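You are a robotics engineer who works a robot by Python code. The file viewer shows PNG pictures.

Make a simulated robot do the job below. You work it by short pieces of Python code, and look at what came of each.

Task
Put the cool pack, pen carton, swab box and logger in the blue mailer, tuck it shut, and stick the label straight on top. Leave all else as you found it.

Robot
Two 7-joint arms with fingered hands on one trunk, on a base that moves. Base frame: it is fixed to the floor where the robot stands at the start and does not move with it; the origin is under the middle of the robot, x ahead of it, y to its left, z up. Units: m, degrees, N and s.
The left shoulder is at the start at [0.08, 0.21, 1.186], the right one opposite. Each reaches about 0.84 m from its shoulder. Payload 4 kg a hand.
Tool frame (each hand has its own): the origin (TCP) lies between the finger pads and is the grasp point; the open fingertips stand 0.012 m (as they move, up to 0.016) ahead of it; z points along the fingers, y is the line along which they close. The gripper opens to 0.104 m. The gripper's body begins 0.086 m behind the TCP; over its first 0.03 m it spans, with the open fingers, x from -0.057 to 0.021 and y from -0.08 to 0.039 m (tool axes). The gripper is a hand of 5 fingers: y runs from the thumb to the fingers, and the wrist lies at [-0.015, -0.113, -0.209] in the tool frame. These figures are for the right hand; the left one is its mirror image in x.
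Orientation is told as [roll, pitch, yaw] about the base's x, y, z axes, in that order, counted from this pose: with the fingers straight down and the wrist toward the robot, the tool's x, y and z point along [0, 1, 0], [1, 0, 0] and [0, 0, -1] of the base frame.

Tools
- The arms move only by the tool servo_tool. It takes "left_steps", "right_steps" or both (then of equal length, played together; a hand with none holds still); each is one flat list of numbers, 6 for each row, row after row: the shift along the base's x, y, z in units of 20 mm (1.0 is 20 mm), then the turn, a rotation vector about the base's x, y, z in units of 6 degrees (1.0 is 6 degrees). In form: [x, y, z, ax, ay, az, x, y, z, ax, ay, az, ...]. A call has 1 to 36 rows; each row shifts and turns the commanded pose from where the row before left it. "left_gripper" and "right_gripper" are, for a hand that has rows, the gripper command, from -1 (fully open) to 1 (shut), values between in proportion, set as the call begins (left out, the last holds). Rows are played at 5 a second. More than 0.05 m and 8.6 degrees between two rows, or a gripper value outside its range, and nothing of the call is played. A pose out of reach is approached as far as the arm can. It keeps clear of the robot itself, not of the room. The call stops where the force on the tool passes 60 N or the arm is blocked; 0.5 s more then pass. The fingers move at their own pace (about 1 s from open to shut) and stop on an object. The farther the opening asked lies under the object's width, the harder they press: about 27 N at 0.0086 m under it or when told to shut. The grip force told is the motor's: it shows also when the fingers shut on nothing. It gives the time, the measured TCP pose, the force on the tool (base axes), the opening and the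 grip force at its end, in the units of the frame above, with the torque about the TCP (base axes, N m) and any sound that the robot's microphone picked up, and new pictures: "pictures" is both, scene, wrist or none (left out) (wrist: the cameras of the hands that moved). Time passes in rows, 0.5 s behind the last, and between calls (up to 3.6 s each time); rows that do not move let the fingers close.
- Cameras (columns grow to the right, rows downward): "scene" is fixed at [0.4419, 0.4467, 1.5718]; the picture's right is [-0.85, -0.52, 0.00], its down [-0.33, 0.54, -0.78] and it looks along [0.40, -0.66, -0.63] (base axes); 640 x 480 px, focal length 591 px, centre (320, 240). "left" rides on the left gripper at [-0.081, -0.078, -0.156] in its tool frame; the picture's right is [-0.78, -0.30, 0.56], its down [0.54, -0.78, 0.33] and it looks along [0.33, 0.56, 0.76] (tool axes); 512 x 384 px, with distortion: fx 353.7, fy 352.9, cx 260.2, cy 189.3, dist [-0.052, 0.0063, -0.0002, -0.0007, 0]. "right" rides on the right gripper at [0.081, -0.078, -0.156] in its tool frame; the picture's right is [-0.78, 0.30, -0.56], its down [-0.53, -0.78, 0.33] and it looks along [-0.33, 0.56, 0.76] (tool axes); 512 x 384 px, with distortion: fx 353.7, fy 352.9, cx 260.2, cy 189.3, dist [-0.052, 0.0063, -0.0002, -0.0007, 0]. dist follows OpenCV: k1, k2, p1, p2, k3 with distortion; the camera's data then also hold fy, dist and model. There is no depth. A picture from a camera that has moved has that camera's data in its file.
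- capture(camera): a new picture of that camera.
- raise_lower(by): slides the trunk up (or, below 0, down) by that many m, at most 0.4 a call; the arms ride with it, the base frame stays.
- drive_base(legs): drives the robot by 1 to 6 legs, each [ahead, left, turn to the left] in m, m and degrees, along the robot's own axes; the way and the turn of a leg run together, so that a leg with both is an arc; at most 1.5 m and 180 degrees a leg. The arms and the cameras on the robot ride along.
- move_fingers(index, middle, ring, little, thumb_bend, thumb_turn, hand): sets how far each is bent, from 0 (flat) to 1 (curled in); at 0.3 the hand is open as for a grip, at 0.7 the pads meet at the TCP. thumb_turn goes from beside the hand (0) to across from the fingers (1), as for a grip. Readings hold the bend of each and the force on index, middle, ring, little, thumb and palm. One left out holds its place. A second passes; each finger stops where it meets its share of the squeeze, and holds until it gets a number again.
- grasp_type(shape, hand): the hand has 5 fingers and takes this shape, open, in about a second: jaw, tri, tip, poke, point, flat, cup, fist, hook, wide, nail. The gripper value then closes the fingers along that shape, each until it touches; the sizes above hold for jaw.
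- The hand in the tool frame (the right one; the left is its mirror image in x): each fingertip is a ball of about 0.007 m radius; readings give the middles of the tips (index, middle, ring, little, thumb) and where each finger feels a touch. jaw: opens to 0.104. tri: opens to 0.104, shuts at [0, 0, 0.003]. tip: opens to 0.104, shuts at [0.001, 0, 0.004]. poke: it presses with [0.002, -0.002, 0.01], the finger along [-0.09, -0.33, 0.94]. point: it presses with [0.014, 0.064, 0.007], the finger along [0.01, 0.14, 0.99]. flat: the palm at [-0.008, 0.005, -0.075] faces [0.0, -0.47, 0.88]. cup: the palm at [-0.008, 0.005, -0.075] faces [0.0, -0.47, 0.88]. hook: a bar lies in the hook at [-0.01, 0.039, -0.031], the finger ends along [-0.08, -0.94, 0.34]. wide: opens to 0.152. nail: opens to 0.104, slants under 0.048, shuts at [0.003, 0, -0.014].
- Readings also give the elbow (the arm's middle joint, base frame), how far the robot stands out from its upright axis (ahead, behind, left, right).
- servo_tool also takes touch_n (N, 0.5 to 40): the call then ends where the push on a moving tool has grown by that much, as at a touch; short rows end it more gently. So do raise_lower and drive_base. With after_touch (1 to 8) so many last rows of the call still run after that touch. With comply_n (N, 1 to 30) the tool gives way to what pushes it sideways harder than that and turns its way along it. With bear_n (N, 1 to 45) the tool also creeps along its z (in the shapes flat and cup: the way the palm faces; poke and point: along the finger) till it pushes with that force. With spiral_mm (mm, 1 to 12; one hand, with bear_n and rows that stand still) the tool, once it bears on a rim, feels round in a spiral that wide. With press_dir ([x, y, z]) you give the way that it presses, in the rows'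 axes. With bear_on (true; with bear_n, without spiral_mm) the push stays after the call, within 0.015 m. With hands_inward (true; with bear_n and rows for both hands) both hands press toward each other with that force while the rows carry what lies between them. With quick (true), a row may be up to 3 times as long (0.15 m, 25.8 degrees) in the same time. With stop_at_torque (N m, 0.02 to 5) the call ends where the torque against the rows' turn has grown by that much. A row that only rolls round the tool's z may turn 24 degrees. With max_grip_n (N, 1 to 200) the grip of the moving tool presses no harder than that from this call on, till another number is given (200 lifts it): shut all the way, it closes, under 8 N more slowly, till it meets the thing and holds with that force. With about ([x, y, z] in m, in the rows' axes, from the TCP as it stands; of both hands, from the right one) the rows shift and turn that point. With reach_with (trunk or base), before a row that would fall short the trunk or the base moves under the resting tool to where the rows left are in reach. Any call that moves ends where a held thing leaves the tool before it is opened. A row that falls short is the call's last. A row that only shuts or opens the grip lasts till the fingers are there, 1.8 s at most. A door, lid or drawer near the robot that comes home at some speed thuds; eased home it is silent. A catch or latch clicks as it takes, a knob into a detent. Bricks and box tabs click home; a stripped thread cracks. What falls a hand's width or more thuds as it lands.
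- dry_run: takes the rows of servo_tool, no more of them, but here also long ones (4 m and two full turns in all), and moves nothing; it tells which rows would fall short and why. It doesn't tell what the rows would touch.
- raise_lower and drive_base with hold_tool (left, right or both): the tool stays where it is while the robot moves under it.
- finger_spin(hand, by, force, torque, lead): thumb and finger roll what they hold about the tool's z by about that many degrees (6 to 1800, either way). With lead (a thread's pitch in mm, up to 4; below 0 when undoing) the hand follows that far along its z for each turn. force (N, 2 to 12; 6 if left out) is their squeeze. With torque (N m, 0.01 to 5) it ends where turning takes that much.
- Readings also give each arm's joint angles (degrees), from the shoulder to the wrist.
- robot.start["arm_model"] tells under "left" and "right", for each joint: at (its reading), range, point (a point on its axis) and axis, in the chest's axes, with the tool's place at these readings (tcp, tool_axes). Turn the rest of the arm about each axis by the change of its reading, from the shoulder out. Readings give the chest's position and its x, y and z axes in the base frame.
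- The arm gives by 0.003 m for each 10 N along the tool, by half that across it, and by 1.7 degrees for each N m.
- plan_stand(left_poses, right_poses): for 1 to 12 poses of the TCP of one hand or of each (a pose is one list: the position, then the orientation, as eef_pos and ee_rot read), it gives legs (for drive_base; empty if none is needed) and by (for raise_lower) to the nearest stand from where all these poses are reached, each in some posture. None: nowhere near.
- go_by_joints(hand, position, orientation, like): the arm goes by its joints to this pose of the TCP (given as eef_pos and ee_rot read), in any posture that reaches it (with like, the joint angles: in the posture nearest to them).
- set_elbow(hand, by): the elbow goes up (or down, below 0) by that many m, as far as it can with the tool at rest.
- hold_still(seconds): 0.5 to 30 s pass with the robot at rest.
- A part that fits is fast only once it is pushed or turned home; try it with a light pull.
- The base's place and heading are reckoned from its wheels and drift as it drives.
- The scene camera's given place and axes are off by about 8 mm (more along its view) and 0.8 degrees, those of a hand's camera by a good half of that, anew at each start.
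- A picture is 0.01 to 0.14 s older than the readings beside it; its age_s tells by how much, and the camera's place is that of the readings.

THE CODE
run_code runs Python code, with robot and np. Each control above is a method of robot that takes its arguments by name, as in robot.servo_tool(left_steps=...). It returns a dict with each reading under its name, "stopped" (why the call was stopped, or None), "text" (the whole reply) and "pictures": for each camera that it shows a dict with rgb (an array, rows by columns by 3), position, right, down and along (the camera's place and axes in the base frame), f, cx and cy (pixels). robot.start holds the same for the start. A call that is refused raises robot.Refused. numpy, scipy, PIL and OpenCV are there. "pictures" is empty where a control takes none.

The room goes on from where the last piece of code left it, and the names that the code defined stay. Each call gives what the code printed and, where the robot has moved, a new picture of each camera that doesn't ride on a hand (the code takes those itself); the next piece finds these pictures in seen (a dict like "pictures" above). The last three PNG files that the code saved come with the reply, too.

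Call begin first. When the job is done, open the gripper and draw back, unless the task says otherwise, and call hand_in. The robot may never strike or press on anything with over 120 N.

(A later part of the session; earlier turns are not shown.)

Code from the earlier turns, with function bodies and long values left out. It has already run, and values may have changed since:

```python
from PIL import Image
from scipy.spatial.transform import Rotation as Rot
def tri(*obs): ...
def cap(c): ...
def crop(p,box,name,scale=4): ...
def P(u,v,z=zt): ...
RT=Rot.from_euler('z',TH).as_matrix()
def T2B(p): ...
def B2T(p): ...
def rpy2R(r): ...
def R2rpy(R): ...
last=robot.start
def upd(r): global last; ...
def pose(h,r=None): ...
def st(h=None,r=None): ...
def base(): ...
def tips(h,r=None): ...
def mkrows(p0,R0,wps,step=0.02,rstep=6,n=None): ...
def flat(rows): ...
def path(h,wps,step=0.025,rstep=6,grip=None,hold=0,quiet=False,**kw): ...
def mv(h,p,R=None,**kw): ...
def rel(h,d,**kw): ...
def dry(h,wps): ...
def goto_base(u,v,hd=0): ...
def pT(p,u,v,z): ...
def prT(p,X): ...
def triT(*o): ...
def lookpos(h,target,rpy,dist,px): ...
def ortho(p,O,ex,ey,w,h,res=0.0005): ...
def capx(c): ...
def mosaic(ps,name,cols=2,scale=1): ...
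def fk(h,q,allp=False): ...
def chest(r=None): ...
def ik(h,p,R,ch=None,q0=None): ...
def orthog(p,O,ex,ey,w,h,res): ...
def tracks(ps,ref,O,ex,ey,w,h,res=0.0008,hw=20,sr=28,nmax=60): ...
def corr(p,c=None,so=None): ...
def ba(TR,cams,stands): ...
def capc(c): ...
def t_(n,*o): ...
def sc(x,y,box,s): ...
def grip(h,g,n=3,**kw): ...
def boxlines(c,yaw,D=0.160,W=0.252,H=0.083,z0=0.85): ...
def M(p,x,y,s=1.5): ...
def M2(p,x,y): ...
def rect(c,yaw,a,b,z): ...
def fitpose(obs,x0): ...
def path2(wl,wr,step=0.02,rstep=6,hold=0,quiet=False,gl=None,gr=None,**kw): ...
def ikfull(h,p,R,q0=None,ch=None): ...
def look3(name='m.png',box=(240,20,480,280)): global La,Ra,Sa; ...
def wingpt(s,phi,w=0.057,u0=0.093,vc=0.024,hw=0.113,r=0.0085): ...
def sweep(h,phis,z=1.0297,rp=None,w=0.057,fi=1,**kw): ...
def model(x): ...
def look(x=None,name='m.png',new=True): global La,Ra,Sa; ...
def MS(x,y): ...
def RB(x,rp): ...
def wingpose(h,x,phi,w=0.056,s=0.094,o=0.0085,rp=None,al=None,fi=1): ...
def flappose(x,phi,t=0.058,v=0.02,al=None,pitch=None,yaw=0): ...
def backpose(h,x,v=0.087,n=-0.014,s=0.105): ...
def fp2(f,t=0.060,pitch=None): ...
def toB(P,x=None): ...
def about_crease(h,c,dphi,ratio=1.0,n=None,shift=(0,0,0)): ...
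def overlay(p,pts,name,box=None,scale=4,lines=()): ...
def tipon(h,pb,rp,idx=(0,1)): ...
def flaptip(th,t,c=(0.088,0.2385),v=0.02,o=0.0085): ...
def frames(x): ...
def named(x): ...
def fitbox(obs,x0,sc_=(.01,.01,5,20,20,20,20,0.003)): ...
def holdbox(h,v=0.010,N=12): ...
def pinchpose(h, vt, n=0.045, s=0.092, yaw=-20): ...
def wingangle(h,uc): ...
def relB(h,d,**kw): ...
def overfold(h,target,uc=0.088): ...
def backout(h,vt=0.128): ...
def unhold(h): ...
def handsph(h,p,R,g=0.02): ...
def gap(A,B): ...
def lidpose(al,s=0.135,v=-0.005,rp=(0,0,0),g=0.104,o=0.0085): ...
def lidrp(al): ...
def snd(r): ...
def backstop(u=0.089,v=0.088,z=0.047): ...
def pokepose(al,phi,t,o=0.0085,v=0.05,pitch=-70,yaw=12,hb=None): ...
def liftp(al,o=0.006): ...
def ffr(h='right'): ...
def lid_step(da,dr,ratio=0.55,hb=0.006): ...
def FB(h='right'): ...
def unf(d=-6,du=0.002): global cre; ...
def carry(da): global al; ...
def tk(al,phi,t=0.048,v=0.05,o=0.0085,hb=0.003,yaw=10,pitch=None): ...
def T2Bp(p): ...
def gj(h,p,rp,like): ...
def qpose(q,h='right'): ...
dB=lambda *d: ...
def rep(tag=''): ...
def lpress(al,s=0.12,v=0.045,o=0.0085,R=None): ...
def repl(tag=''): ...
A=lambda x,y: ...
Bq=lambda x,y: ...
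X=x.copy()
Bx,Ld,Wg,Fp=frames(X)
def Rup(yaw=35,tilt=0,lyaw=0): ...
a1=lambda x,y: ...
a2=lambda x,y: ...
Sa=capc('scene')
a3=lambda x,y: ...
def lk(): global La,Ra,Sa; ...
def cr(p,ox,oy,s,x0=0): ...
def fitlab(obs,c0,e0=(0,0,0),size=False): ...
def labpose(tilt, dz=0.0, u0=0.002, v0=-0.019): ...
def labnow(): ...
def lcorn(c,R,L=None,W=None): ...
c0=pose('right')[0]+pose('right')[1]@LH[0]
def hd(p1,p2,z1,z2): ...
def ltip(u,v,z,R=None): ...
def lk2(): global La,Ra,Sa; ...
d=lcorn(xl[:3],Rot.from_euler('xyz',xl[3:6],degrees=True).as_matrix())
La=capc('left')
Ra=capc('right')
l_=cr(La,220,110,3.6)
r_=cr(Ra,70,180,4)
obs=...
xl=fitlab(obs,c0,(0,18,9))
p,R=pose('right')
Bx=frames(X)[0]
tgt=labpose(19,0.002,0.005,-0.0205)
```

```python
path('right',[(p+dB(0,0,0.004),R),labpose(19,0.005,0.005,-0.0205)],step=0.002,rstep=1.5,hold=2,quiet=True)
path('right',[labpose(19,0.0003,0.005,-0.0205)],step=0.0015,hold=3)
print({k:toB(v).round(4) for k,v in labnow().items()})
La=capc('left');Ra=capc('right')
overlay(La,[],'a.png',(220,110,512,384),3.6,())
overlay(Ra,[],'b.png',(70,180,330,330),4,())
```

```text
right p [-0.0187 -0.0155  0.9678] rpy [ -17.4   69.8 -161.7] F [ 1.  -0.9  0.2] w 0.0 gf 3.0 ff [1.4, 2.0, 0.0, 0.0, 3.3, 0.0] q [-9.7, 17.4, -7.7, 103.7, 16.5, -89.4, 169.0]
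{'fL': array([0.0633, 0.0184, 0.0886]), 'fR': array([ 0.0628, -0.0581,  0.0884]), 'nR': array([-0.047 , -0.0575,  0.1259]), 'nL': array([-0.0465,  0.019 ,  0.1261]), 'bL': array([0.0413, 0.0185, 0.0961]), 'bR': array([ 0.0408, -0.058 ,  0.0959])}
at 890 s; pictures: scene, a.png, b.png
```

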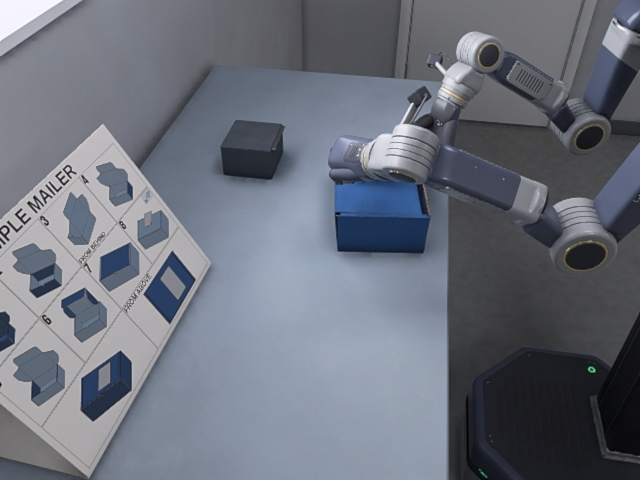

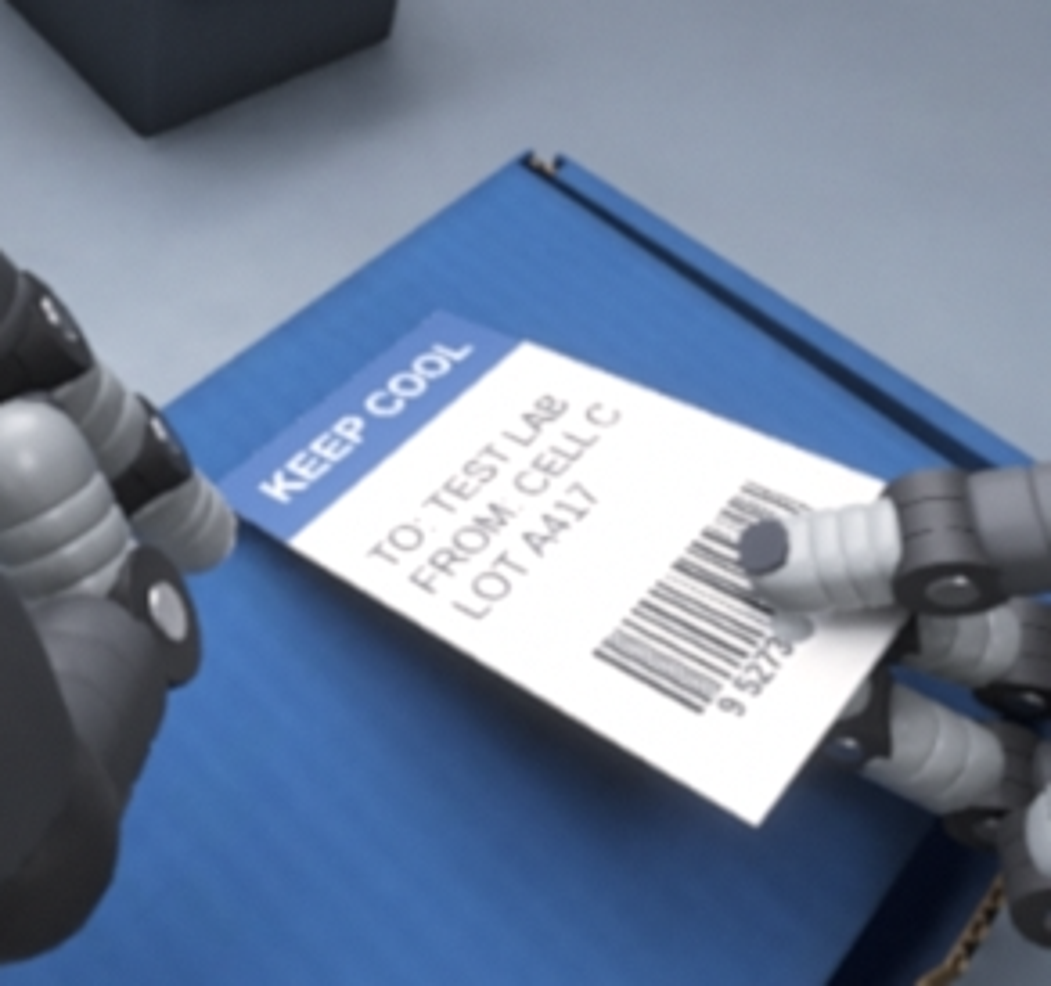

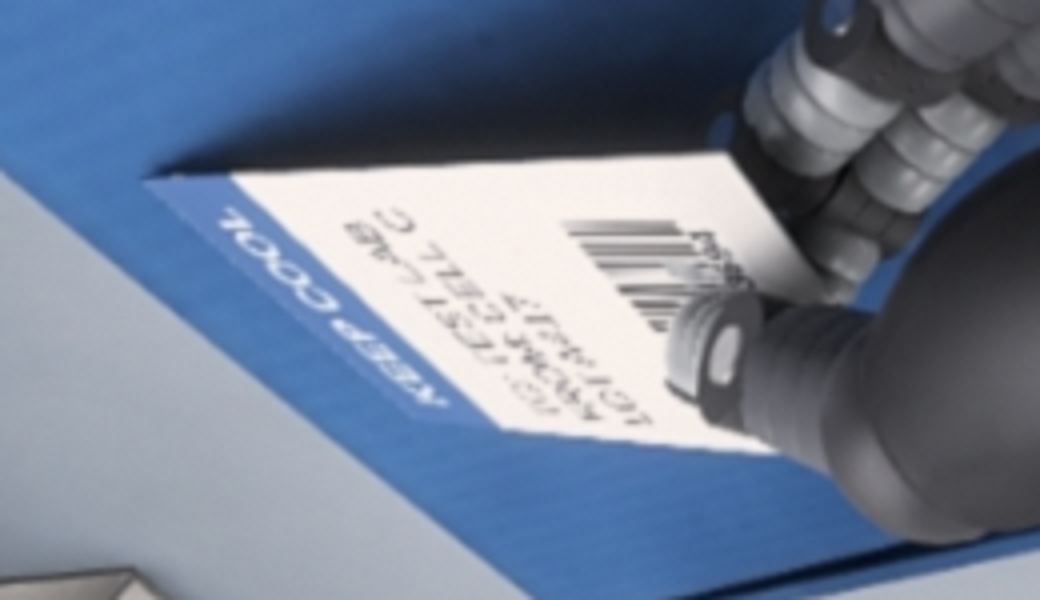

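```python
l_=cr(La,220,110,3.6);r_=cr(Ra,70,180,4)
obs=[('fR',l_(436,310)),('bR',l_(527,341)),('bL',l_(291,542)),('nL',l_(758,828)),('fR',r_(140,180)),('bR',r_(229,174)),('bL',r_(503,429)),('nR',r_(727,152))]
xl=fitlab(obs,c0,(0,18,9));print(toB(xl[:3]))
d=lcorn(xl[:3],Rot.from_euler('xyz',xl[3:6],degrees=True).as_matrix());print({k:toB(v).round(4) for k,v in d.items()})
print('L',hd(l_(527,341),l_(291,542),0.945,0.945),hd(l_(520,155),l_(165,408),0.9368,0.9368))
print('R',hd(r_(229,174),r_(503,429),0.945,0.945),hd(r_(0,168),r_(535,598),0.9368,0.9368))
```

```text
label [ 0.0211 -0.0009  0.9573  1.5487 19.9571  9.2118] res [ 1.5 -0.3 -0.   0.6 -2.  -0.3  0.9  1.4  0.1 -0.7 -0.2 -0.1 -0.5  0.4 -1.2  0.2]
[ 0.009  -0.0192  0.1073]
{'fL': array([0.0635, 0.0197, 0.0885]), 'fR': array([ 0.0636, -0.0568,  0.0866]), 'nR': array([-0.0454, -0.0581,  0.1261]), 'nL': array([-0.0456,  0.0184,  0.1281]), 'bL': array([0.0417, 0.0194, 0.0964]), 'bR': array([ 0.0418, -0.0571,  0.0945])}
L (np.float64(99.27), array([ 0.042 , -0.0571,  0.095 ]), array([0.0411, 0.0178, 0.095 ])) (np.float64(98.66), array([ 0.0841, -0.1138,  0.0868]), array([0.0839, 0.0106, 0.0868]))
R (np.float64(97.67), array([ 0.0413, -0.0573,  0.095 ]), array([0.0425, 0.0209, 0.095 ])) (np.float64(98.13), array([ 0.083 , -0.0688,  0.0868]), array([0.0842, 0.0957, 0.0868]))
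at 890 s; pictures: none, as the robot has not moved
```

```python
def inc(h,d,n=1,hold=2,**kw):
    v=RT@dB(*d)/0.02/n
    return upd(robot.servo_tool(**{h+'_steps':[float(a) for a in list(v)+[0,0,0]]*n+[0.0]*6*hold},**kw))
path('left',[ltip(0.052,-0.018,0.125),ltip(0.052,-0.019,0.104)],step=0.006,hold=3,quiet=True);repl()
t0=toB(tips('left'))[0]
inc('left',(0.052-t0[0],-0.019-t0[1],0.101-t0[2]),2);repl()
for k in range(12):
    if ffr('left')[0]>0.7: break
    inc('left',(0,0,-0.0008));repl(k)
Ra=capc('right');La=capc('left')
overlay(La,[],'a.png',(180,150,512,384),3.2,())
overlay(Ra,[],'b.png',(70,180,330,330),4,())
```

```text
Ltip [ 0.0507 -0.0171  0.1061] F [-0.1  0.5  0. ] ff [0.  0.1 0.  0.  0. ] R 1.5
 Ltip [ 0.052  -0.0196  0.1013] F [ 0.4  0.1 -0.4] ff [0. 0. 0. 0. 0.] R 1.3
0 Ltip [ 0.0522 -0.0195  0.1002] F [-0.2  0.1 -0.5] ff [0.1 0.  0.  0.  0. ] R 1.4
1 Ltip [ 0.053  -0.0207  0.0984] F [ 0.4 -0.5 -0.1] ff [0.1 0.  0.  0.  0. ] R 1.3
2 Ltip [ 0.0529 -0.0205  0.0984] F [-0.5  0.4 -0.5] ff [0.1 0.  0.1 0.1 0.1] R 1.4
3 Ltip [ 0.0531 -0.0198  0.098 ] F [-0.5 -0.1 -0.4] ff [0.  0.  0.  0.1 0.1] R 1.4
4 Ltip [ 0.0521 -0.0197  0.0979] F [ 0.5 -0.6  1.2] ff [0.  0.1 0.  0.  0. ] R 1.3
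5 Ltip [ 0.05   -0.0198  0.0976] F [0.6 0.3 0.2] ff [0.4 0.  0.  0.  0.1] R 1.3
6 Ltip [ 0.0503 -0.0186  0.0961] F [-0.4 -0.6  1.9] ff [1.8 0.1 0.1 0.  0.1] R 1.5
at 900 s; pictures: scene, a.png, b.png
```

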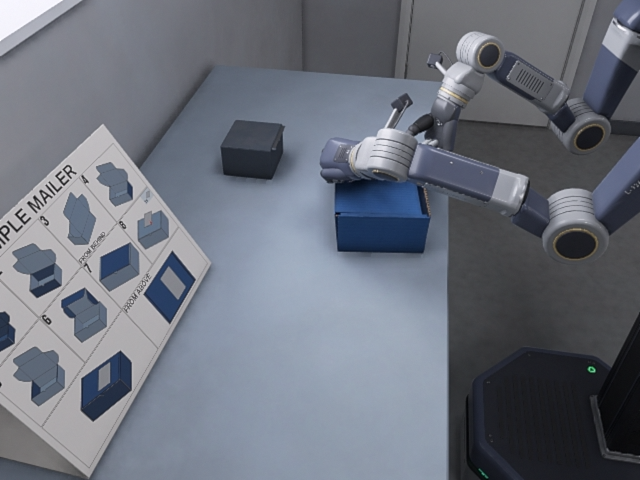

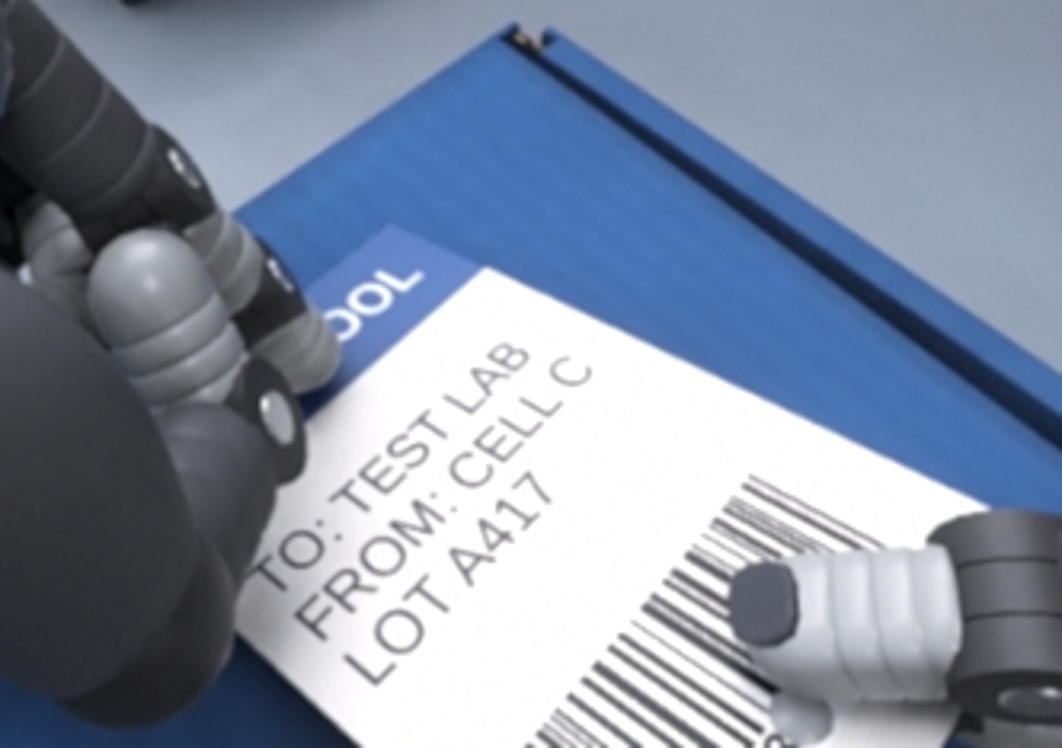

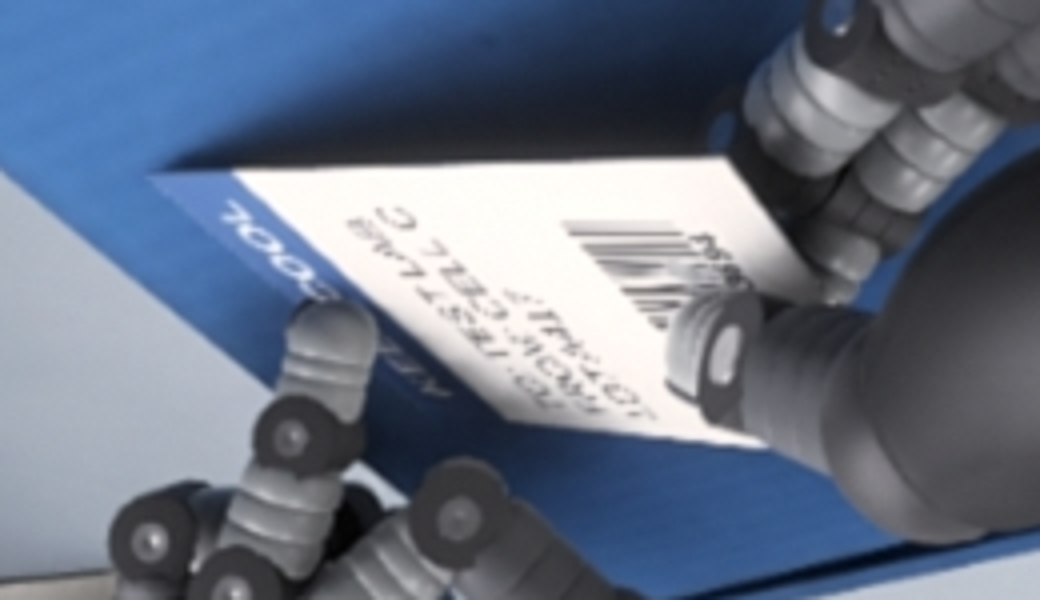

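```python
r=upd(robot.move_fingers(thumb_bend=0.52,hand='right'));print(toB(tips('right')),ffr(),ffr('left'),toB(tips('left'))[0]);snd(r)
Ra=capc('right');La=capc('left')
overlay(La,[],'a.png',(180,150,512,384),3.2,())
overlay(Ra,[],'b.png',(70,180,330,330),4,())
```

```text
[[-0.0264 -0.0345  0.112 ]
 [-0.034  -0.0187  0.1151]
 [-0.0916 -0.0324  0.1463]
 [-0.1014 -0.0247  0.1498]
 [-0.0234 -0.0252  0.1336]] [0. 0. 0. 0. 0. 0.] [0.6 0.1 0.1 0.  0.1 0. ] [ 0.0532 -0.0209  0.0955]
[]
at 902 s; pictures: scene, a.png, b.png
```

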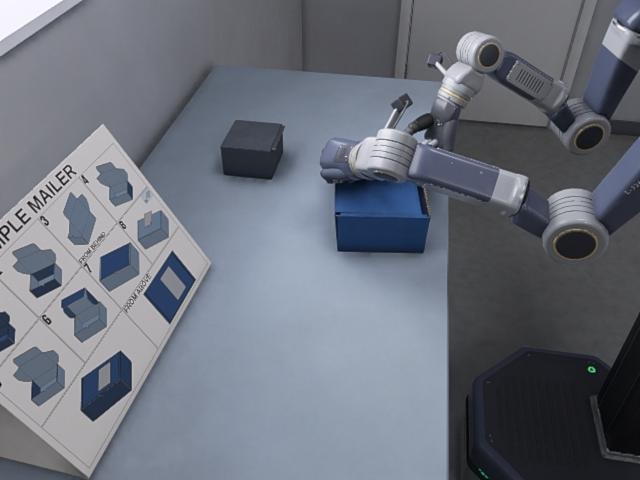

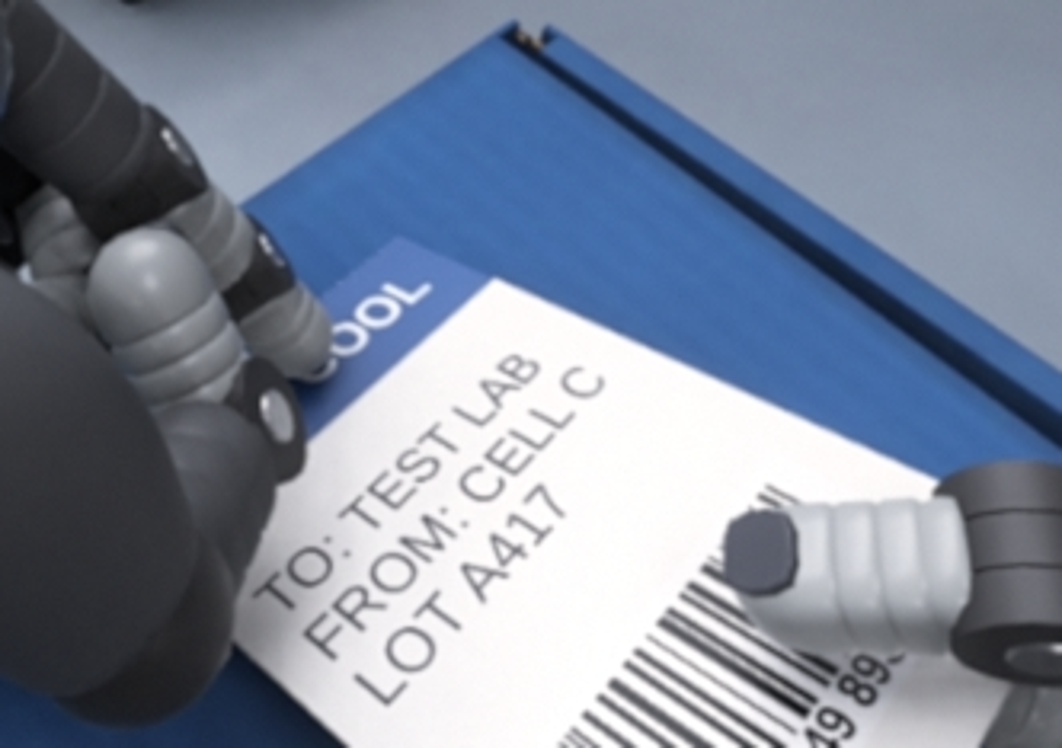

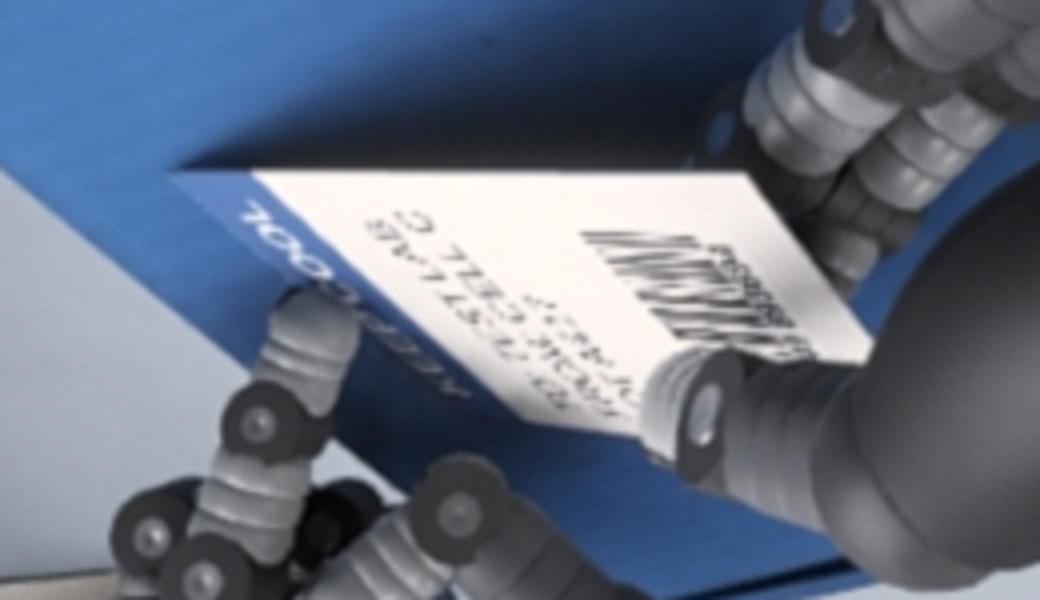

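```python
r_=cr(Ra,70,180,4);print('R',hd(r_(249,170),r_(526,421),0.945,0.945))
vr=RT@dB(-0.022,0,0.004)/0.02;vl=RT@dB(0,0,-0.0005)/0.02
rows_r=[float(a) for a in list(vr)+[0,0,0]]*2+[0.0]*12
rows_l=[float(a) for a in list(vl)+[0,0,0]]*2+[0.0]*12
r=upd(robot.servo_tool(right_steps=rows_r,left_steps=rows_l));snd(r);st('right');repl()
Ra=capc('right');La=capc('left')
overlay(La,[],'a.png',(180,150,512,384),3.2,())
overlay(Ra,[],'b.png',(0,100,330,350),3.2,())
```

```text
R (np.float64(99.11), array([ 0.038 , -0.0568,  0.095 ]), array([0.0372, 0.0205, 0.095 ]))
[]
right p [-0.0636 -0.0228  0.9779] rpy [ -17.4   69.8 -161.7] F [-0.6  0.2  0. ] w 0.0215 gf 0.0 ff [0.0, 0.0, 0.1, 0.0, 0.0, 0.0] q [-10.1, 11.0, -7.9, 113.7, 15.5, -92.8, 170.2]
 Ltip [ 0.0519 -0.0194  0.0938] F [-0.8  1.  -0.2] ff [0.1 0.1 0.  0.1 0. ] R 0.0
at 903 s; pictures: scene, a.png, b.png
```

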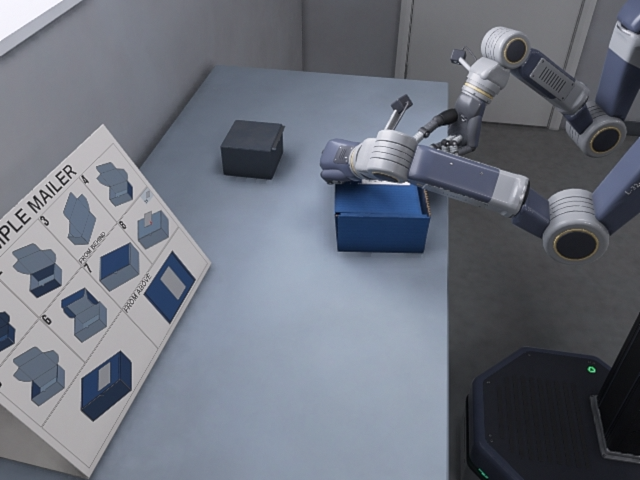

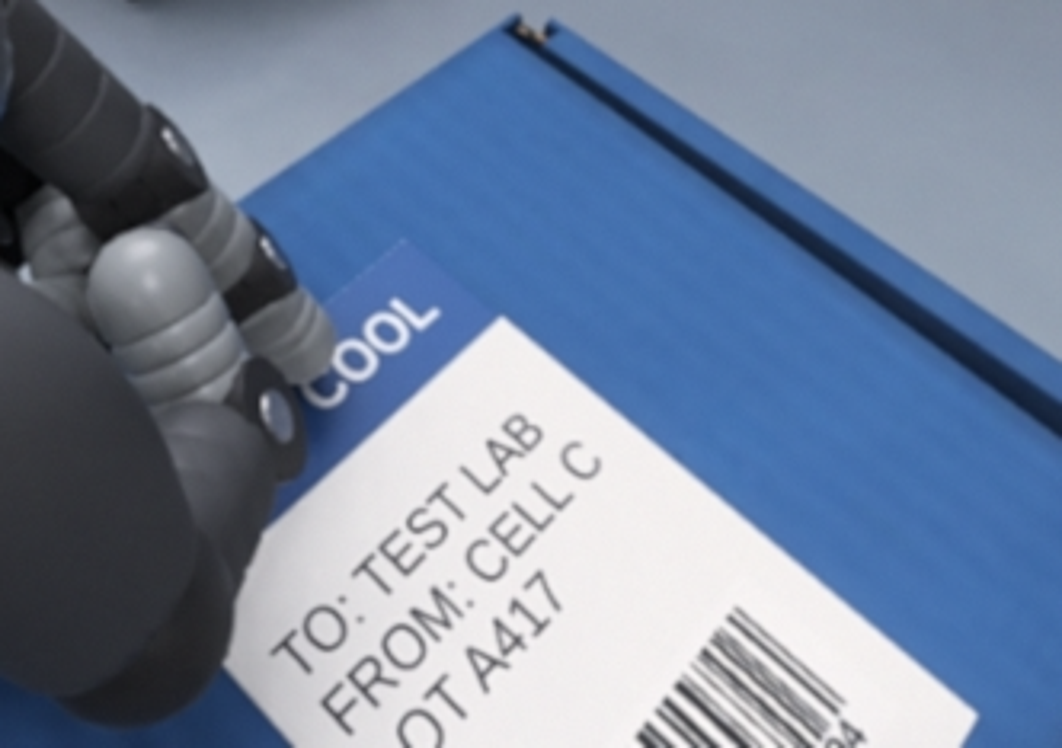

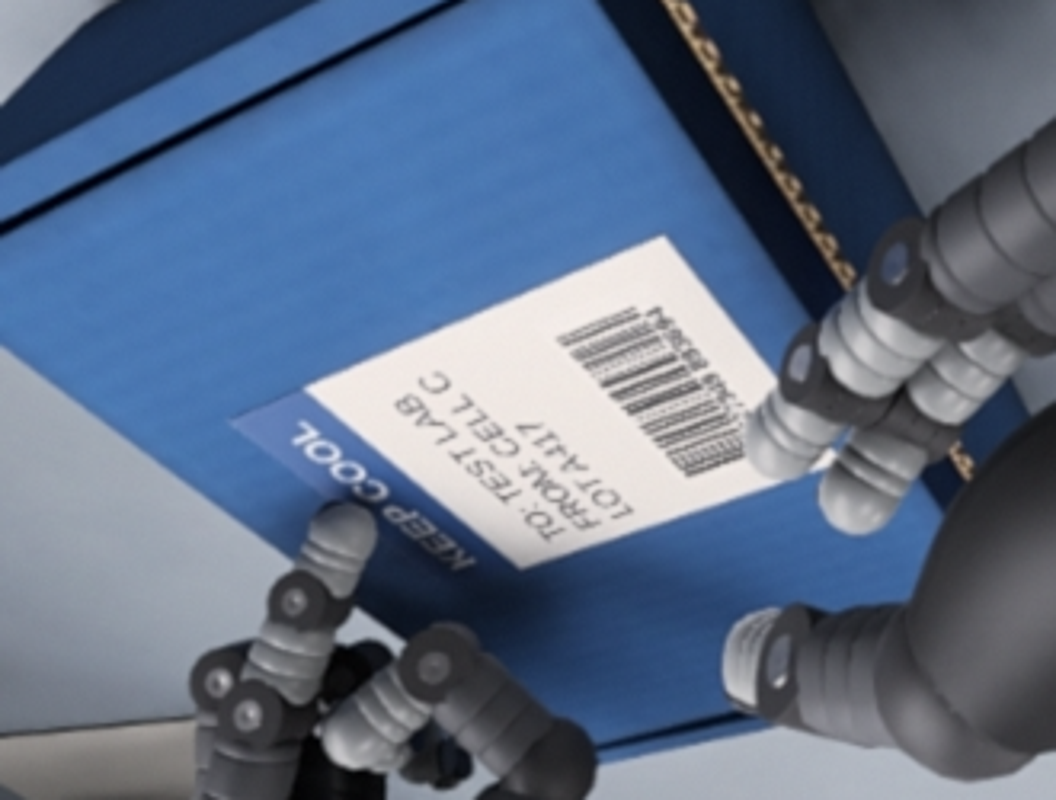

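```python
inc('left',(0,0,0.02),3,0)
p,R=pose('right')
path('right',[(p+dB(-0.015,-0.02,0.04),R)],quiet=True)
path('left',[ltip(0.045,0.075,0.17)],hold=3)
def topview(name='a.png',res=0.0003):
    global La,Ra,Sa
    La=capc('left');Ra=capc('right');Sa=capc('scene')
    O=Ld(-0.012,0.135,-0.0012);ex=Ld(0,-1)-Ld(0,0);ey=Ld(1,0)-Ld(0,0)
    ims=[ortho(p,O,ex,ey,0.27,0.19,res) for p in (La,Ra)]
    Image.fromarray(np.vstack(ims)).save(name);return ims
Ld=frames(X)[1]
ims=topview()
```

```text
left p [0.0392 0.1047 1.0213] rpy [-40.   -4.9 -16.1] F [-0.  -0.1 -0.3] w 0.0 gf 0.0 ff [0.1, 0.0, 0.1, 0.0, 0.1, 0.0] q [3.6, 35.2, 6.5, 82.0, 44.7, -86.3, -3.5]
at 907 s; pictures: scene, a.png
```

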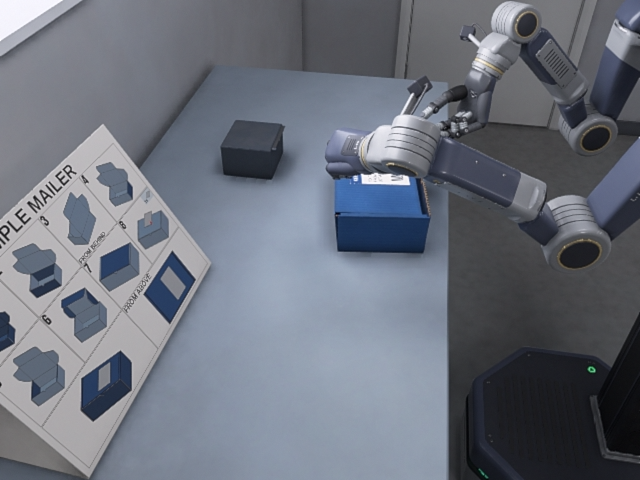

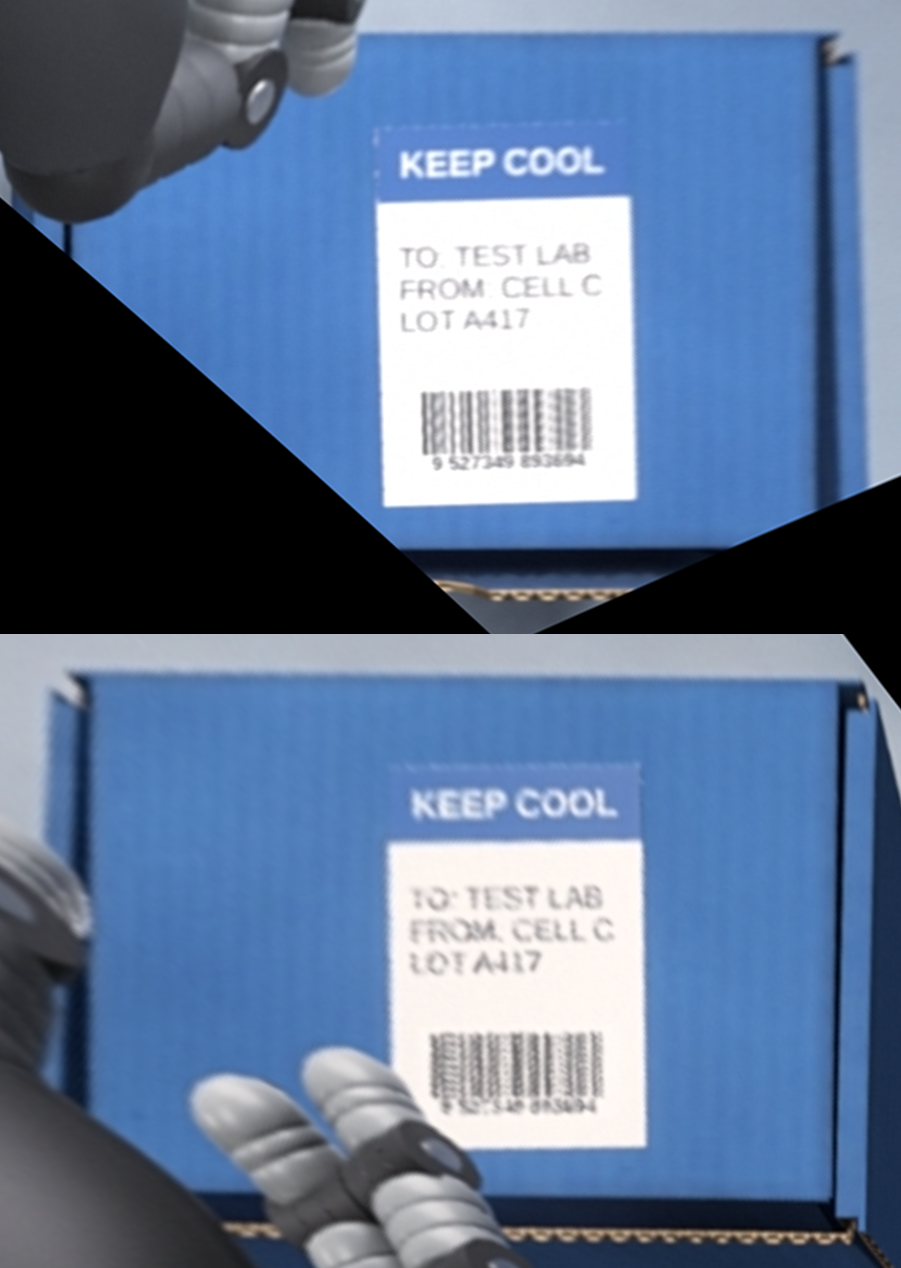

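```python
p,R=pose('right')
path('right',[(Bx(-0.07,-0.15,0.19),R)])
upd(robot.grasp_type(shape='tip',hand='left'))
Rq=RB(X,[0,0,-15])
path('left',[(Bx(0.0,-0.02,0.16),Rq)],grip=-0.2,hold=4)
path('left',[(Bx(0.0,-0.02,0.108),Rq)],step=0.008,hold=3)
print(toB(tips('left')))
ims=topview()
```

```text
right p [-0.037  -0.1426  1.0379] rpy [ -17.7   69.7 -161.8] F [-0.4 -0.4  0.2] w 0.0236 gf 0.0 ff [0.1, 0.1, 0.0, 0.0, 0.1, 0.0] q [4.6, 23.2, 3.6, 114.0, 27.1, -112.3, 154.4]
left p [ 0.0141 -0.0023  1.0113] rpy [-0.2 -0.3 -6.4] F [ 1.2 -0.   0. ] w 0.0631 gf 0.1 ff [0.0, 0.0, 0.1, 0.0, 0.0, 0.0] q [-17.3, 41.0, -16.9, 87.4, -5.1, -93.2, 25.7]
left p [ 0.0122 -0.0034  0.957 ] rpy [ 0.3  0.  -6.6] F [-0.7  0.5  0.1] w 0.063 gf 0.2 ff [0.1, 0.0, 0.1, 0.0, 0.1, 0.0] q [-17.0, 35.0, -17.9, 84.7, -7.0, -85.3, 27.1]
[[ 0.037  -0.0299  0.1025]
 [-0.0017 -0.0106  0.1541]
 [-0.0004  0.0055  0.1625]
 [ 0.0013  0.0164  0.169 ]
 [-0.039  -0.0096  0.1044]]
at 914 s; pictures: scene, a.png
```

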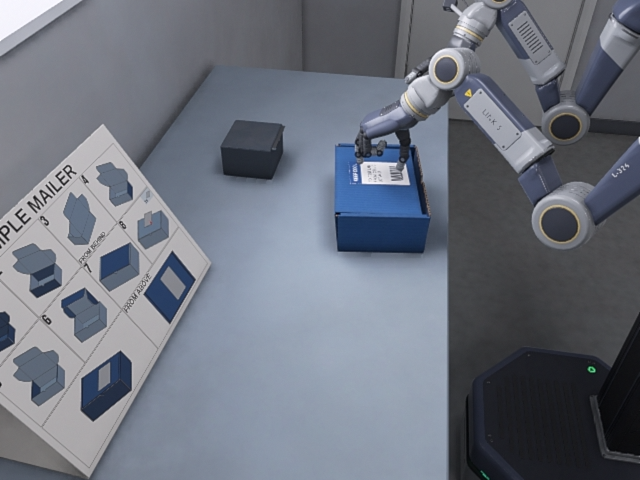

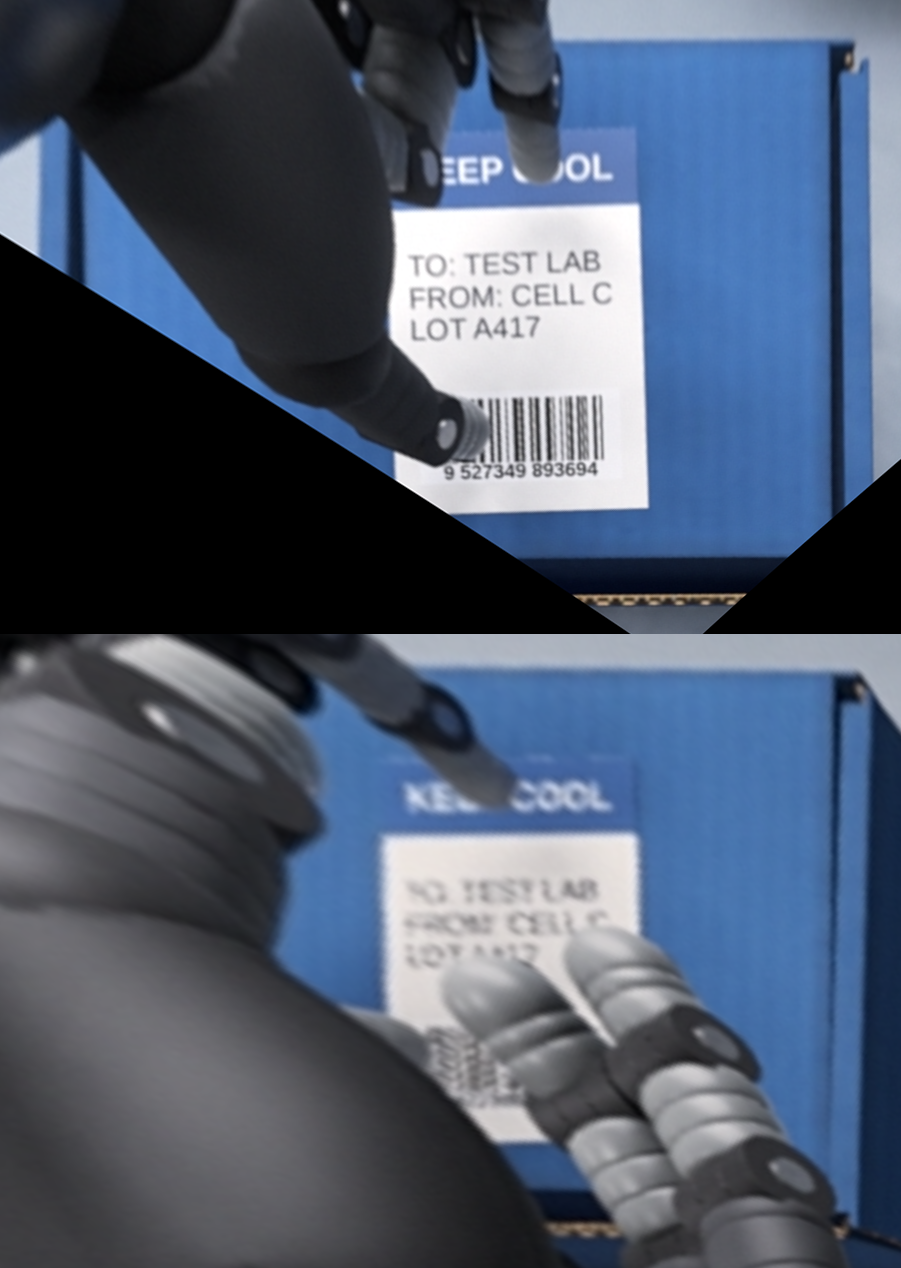

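```python
def incr(h,d,rv=(0,0,0),n=1,hold=2,**kw):
    v=RT@dB(*d)/0.02/n;w=RT@dB(*rv)/6/n
    return upd(robot.servo_tool(**{h+'_steps':[float(a) for a in list(v)+list(w)]*n+[0.0]*6*hold},**kw))
incr('left',(0,0,-0.005),(0,-2.5,0),3);print(toB(tips('left'))[[0,4]],ffr('left'))
for k in range(14):
    f=ffr('left')
    if f[0]>0.25 and f[4]>0.25: break
    if f[0]>0.5: incr('left',(0,0,-0.0004),(0,-0.6,0))
    elif f[4]>0.5: incr('left',(0,0,-0.0004),(0,0.6,0))
    else: incr('left',(0,0,-0.0007))
    print(k,toB(tips('left'))[[0,4]].ravel(),ffr('left'));snd(last)
ims=topview()
```

```text
[[ 0.0374 -0.0299  0.0998]
 [-0.0387 -0.01    0.0987]] [0.  0.1 0.  0.  0.  0. ]
0 [ 0.0367 -0.0301  0.0977 -0.0394 -0.0102  0.0966] [0. 0. 0. 0. 0. 0.]
[]
1 [ 0.0366 -0.0297  0.0974 -0.0395 -0.0099  0.0963] [0.1 0.  0.  0.  0.  0. ]
[]
2 [ 0.0371 -0.0286  0.0975 -0.039  -0.0087  0.0964] [0. 0. 0. 0. 0. 0.]
[]
3 [ 0.0362 -0.0295  0.0956 -0.0399 -0.0097  0.0945] [0.  0.1 0.  0.  0.1 0. ]
[]
4 [ 0.0349 -0.0307  0.0956 -0.0412 -0.0107  0.0945] [0.  0.1 0.  0.  0.  0.1]
[]
5 [ 0.035  -0.03    0.0953 -0.0411 -0.0102  0.0942] [0.  0.  0.  0.  0.  0.1]
[]
6 [ 0.0366 -0.0294  0.0932 -0.0395 -0.0094  0.0921] [0.1 0.  0.  0.  0.  0.1]
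[]
7 [ 0.0366 -0.0292  0.0932 -0.0394 -0.0094  0.0921] [0.1 0.1 0.1 0.1 0.  0.1]
[]
8 [ 0.0371 -0.0308  0.0926 -0.039  -0.0109  0.0915] [0.1 0.  0.  0.  0.  0.1]
[]
9 [ 0.0369 -0.0305  0.0928 -0.0375 -0.0115  0.0897] [0.  0.  0.  0.  1.5 0.1]
[]
10 [ 0.0355 -0.0309  0.0915 -0.0382 -0.0116  0.091 ] [2.6 0.  0.  0.  0.  0.1]
[]
11 [ 0.0355 -0.0308  0.0919 -0.0394 -0.0105  0.0902] [1.3 0.  0.  0.  2.2 0.1]
[]
at 924 s; pictures: scene, a.png
```

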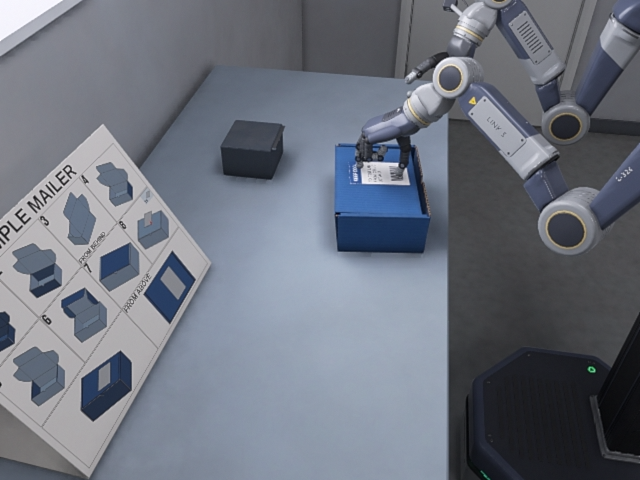

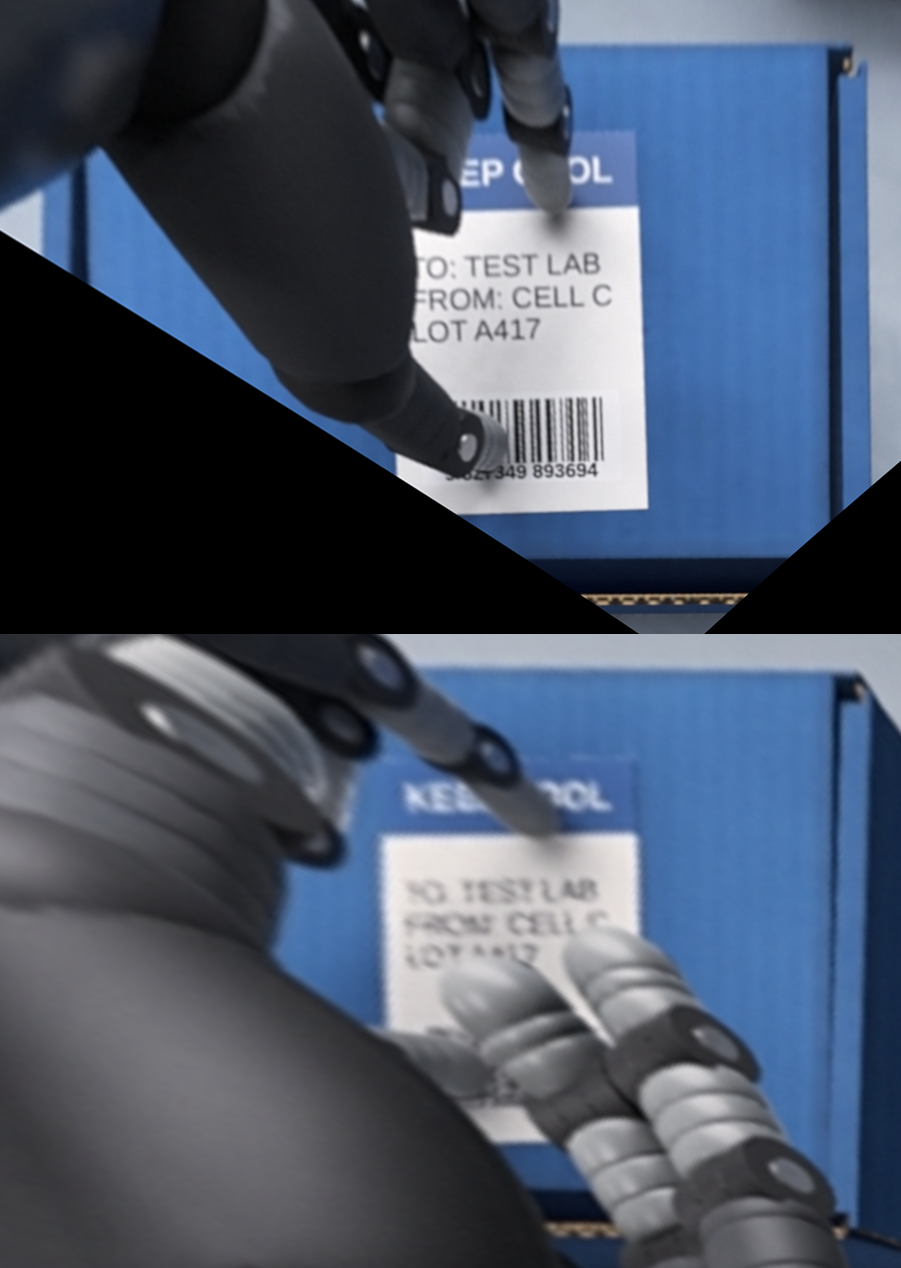

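```python
incr('left',(0,0,0),(0,0,-1.6),3,3);print(toB(tips('left'))[[0,4]].ravel(),ffr('left'),FB('left'))
ims=topview()
```

```text
[ 0.035  -0.032   0.0916 -0.0393 -0.0096  0.0903] [1.5 0.  0.  0.  1.2 0.1] (array([ 0.4462, -0.0295,  2.9   ]), array([ 0.0086, -0.0051, -0.04  ]))
at 926 s; pictures: scene, a.png
```

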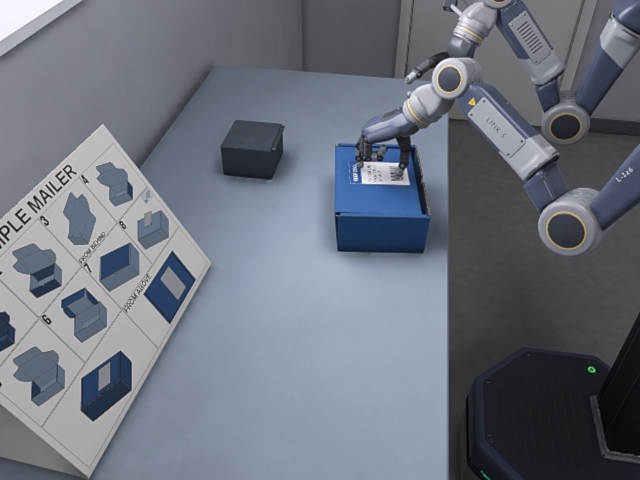

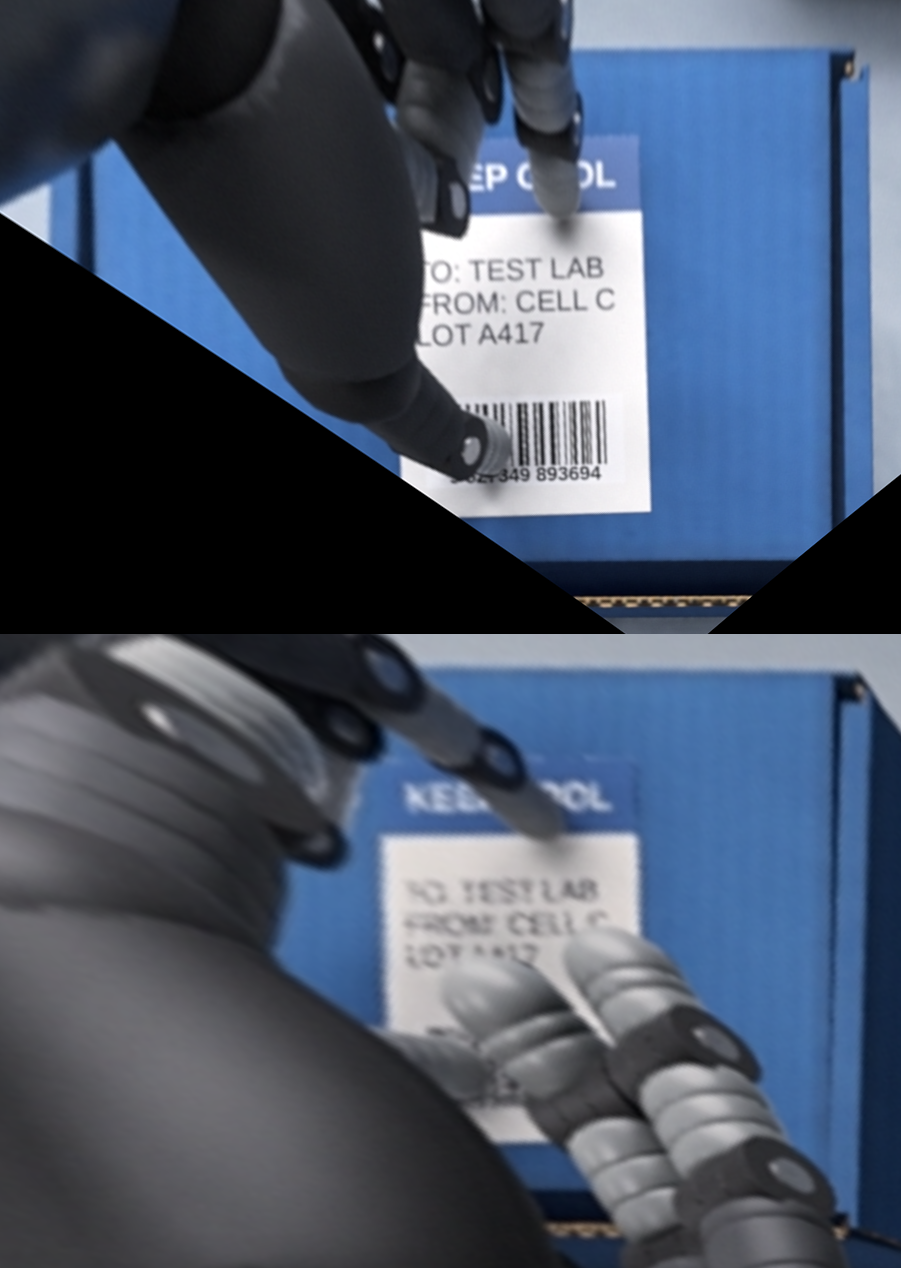

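```python
incr('left',(0,0,0.03),n=3,hold=0)
upd(robot.grasp_type(shape='poke',hand='left'))
Rq=RB(X,[-10,-12,-15])
def press(u,v,N=8):
    zs=0.0845+0.0015*u/0.04+0.007
    path('left',[ltip(u,v,zs+0.012,Rq)],step=0.015,hold=1,quiet=True)
    if last['stopped']: return False
    r=path('left',[ltip(u,v,zs+0.002,Rq)],step=0.004,hold=1,quiet=True)
    r=upd(robot.servo_tool(left_steps=[0.0]*6*12,bear_n=N,press_dir=[0,0,-1]));repl((u,v));snd(r)
    incr('left',(0,0,0.014),n=2,hold=0);return True
press(0.0,-0.021,9)
ims=topview()
```

```text
(0.0, -0.021) Ltip [-0.0048 -0.019   0.0906] F [-1.9  0.7  8.3] ff [8. 0. 0. 0. 0.] R 0.0
[]
at 934 s; pictures: scene, a.png
```

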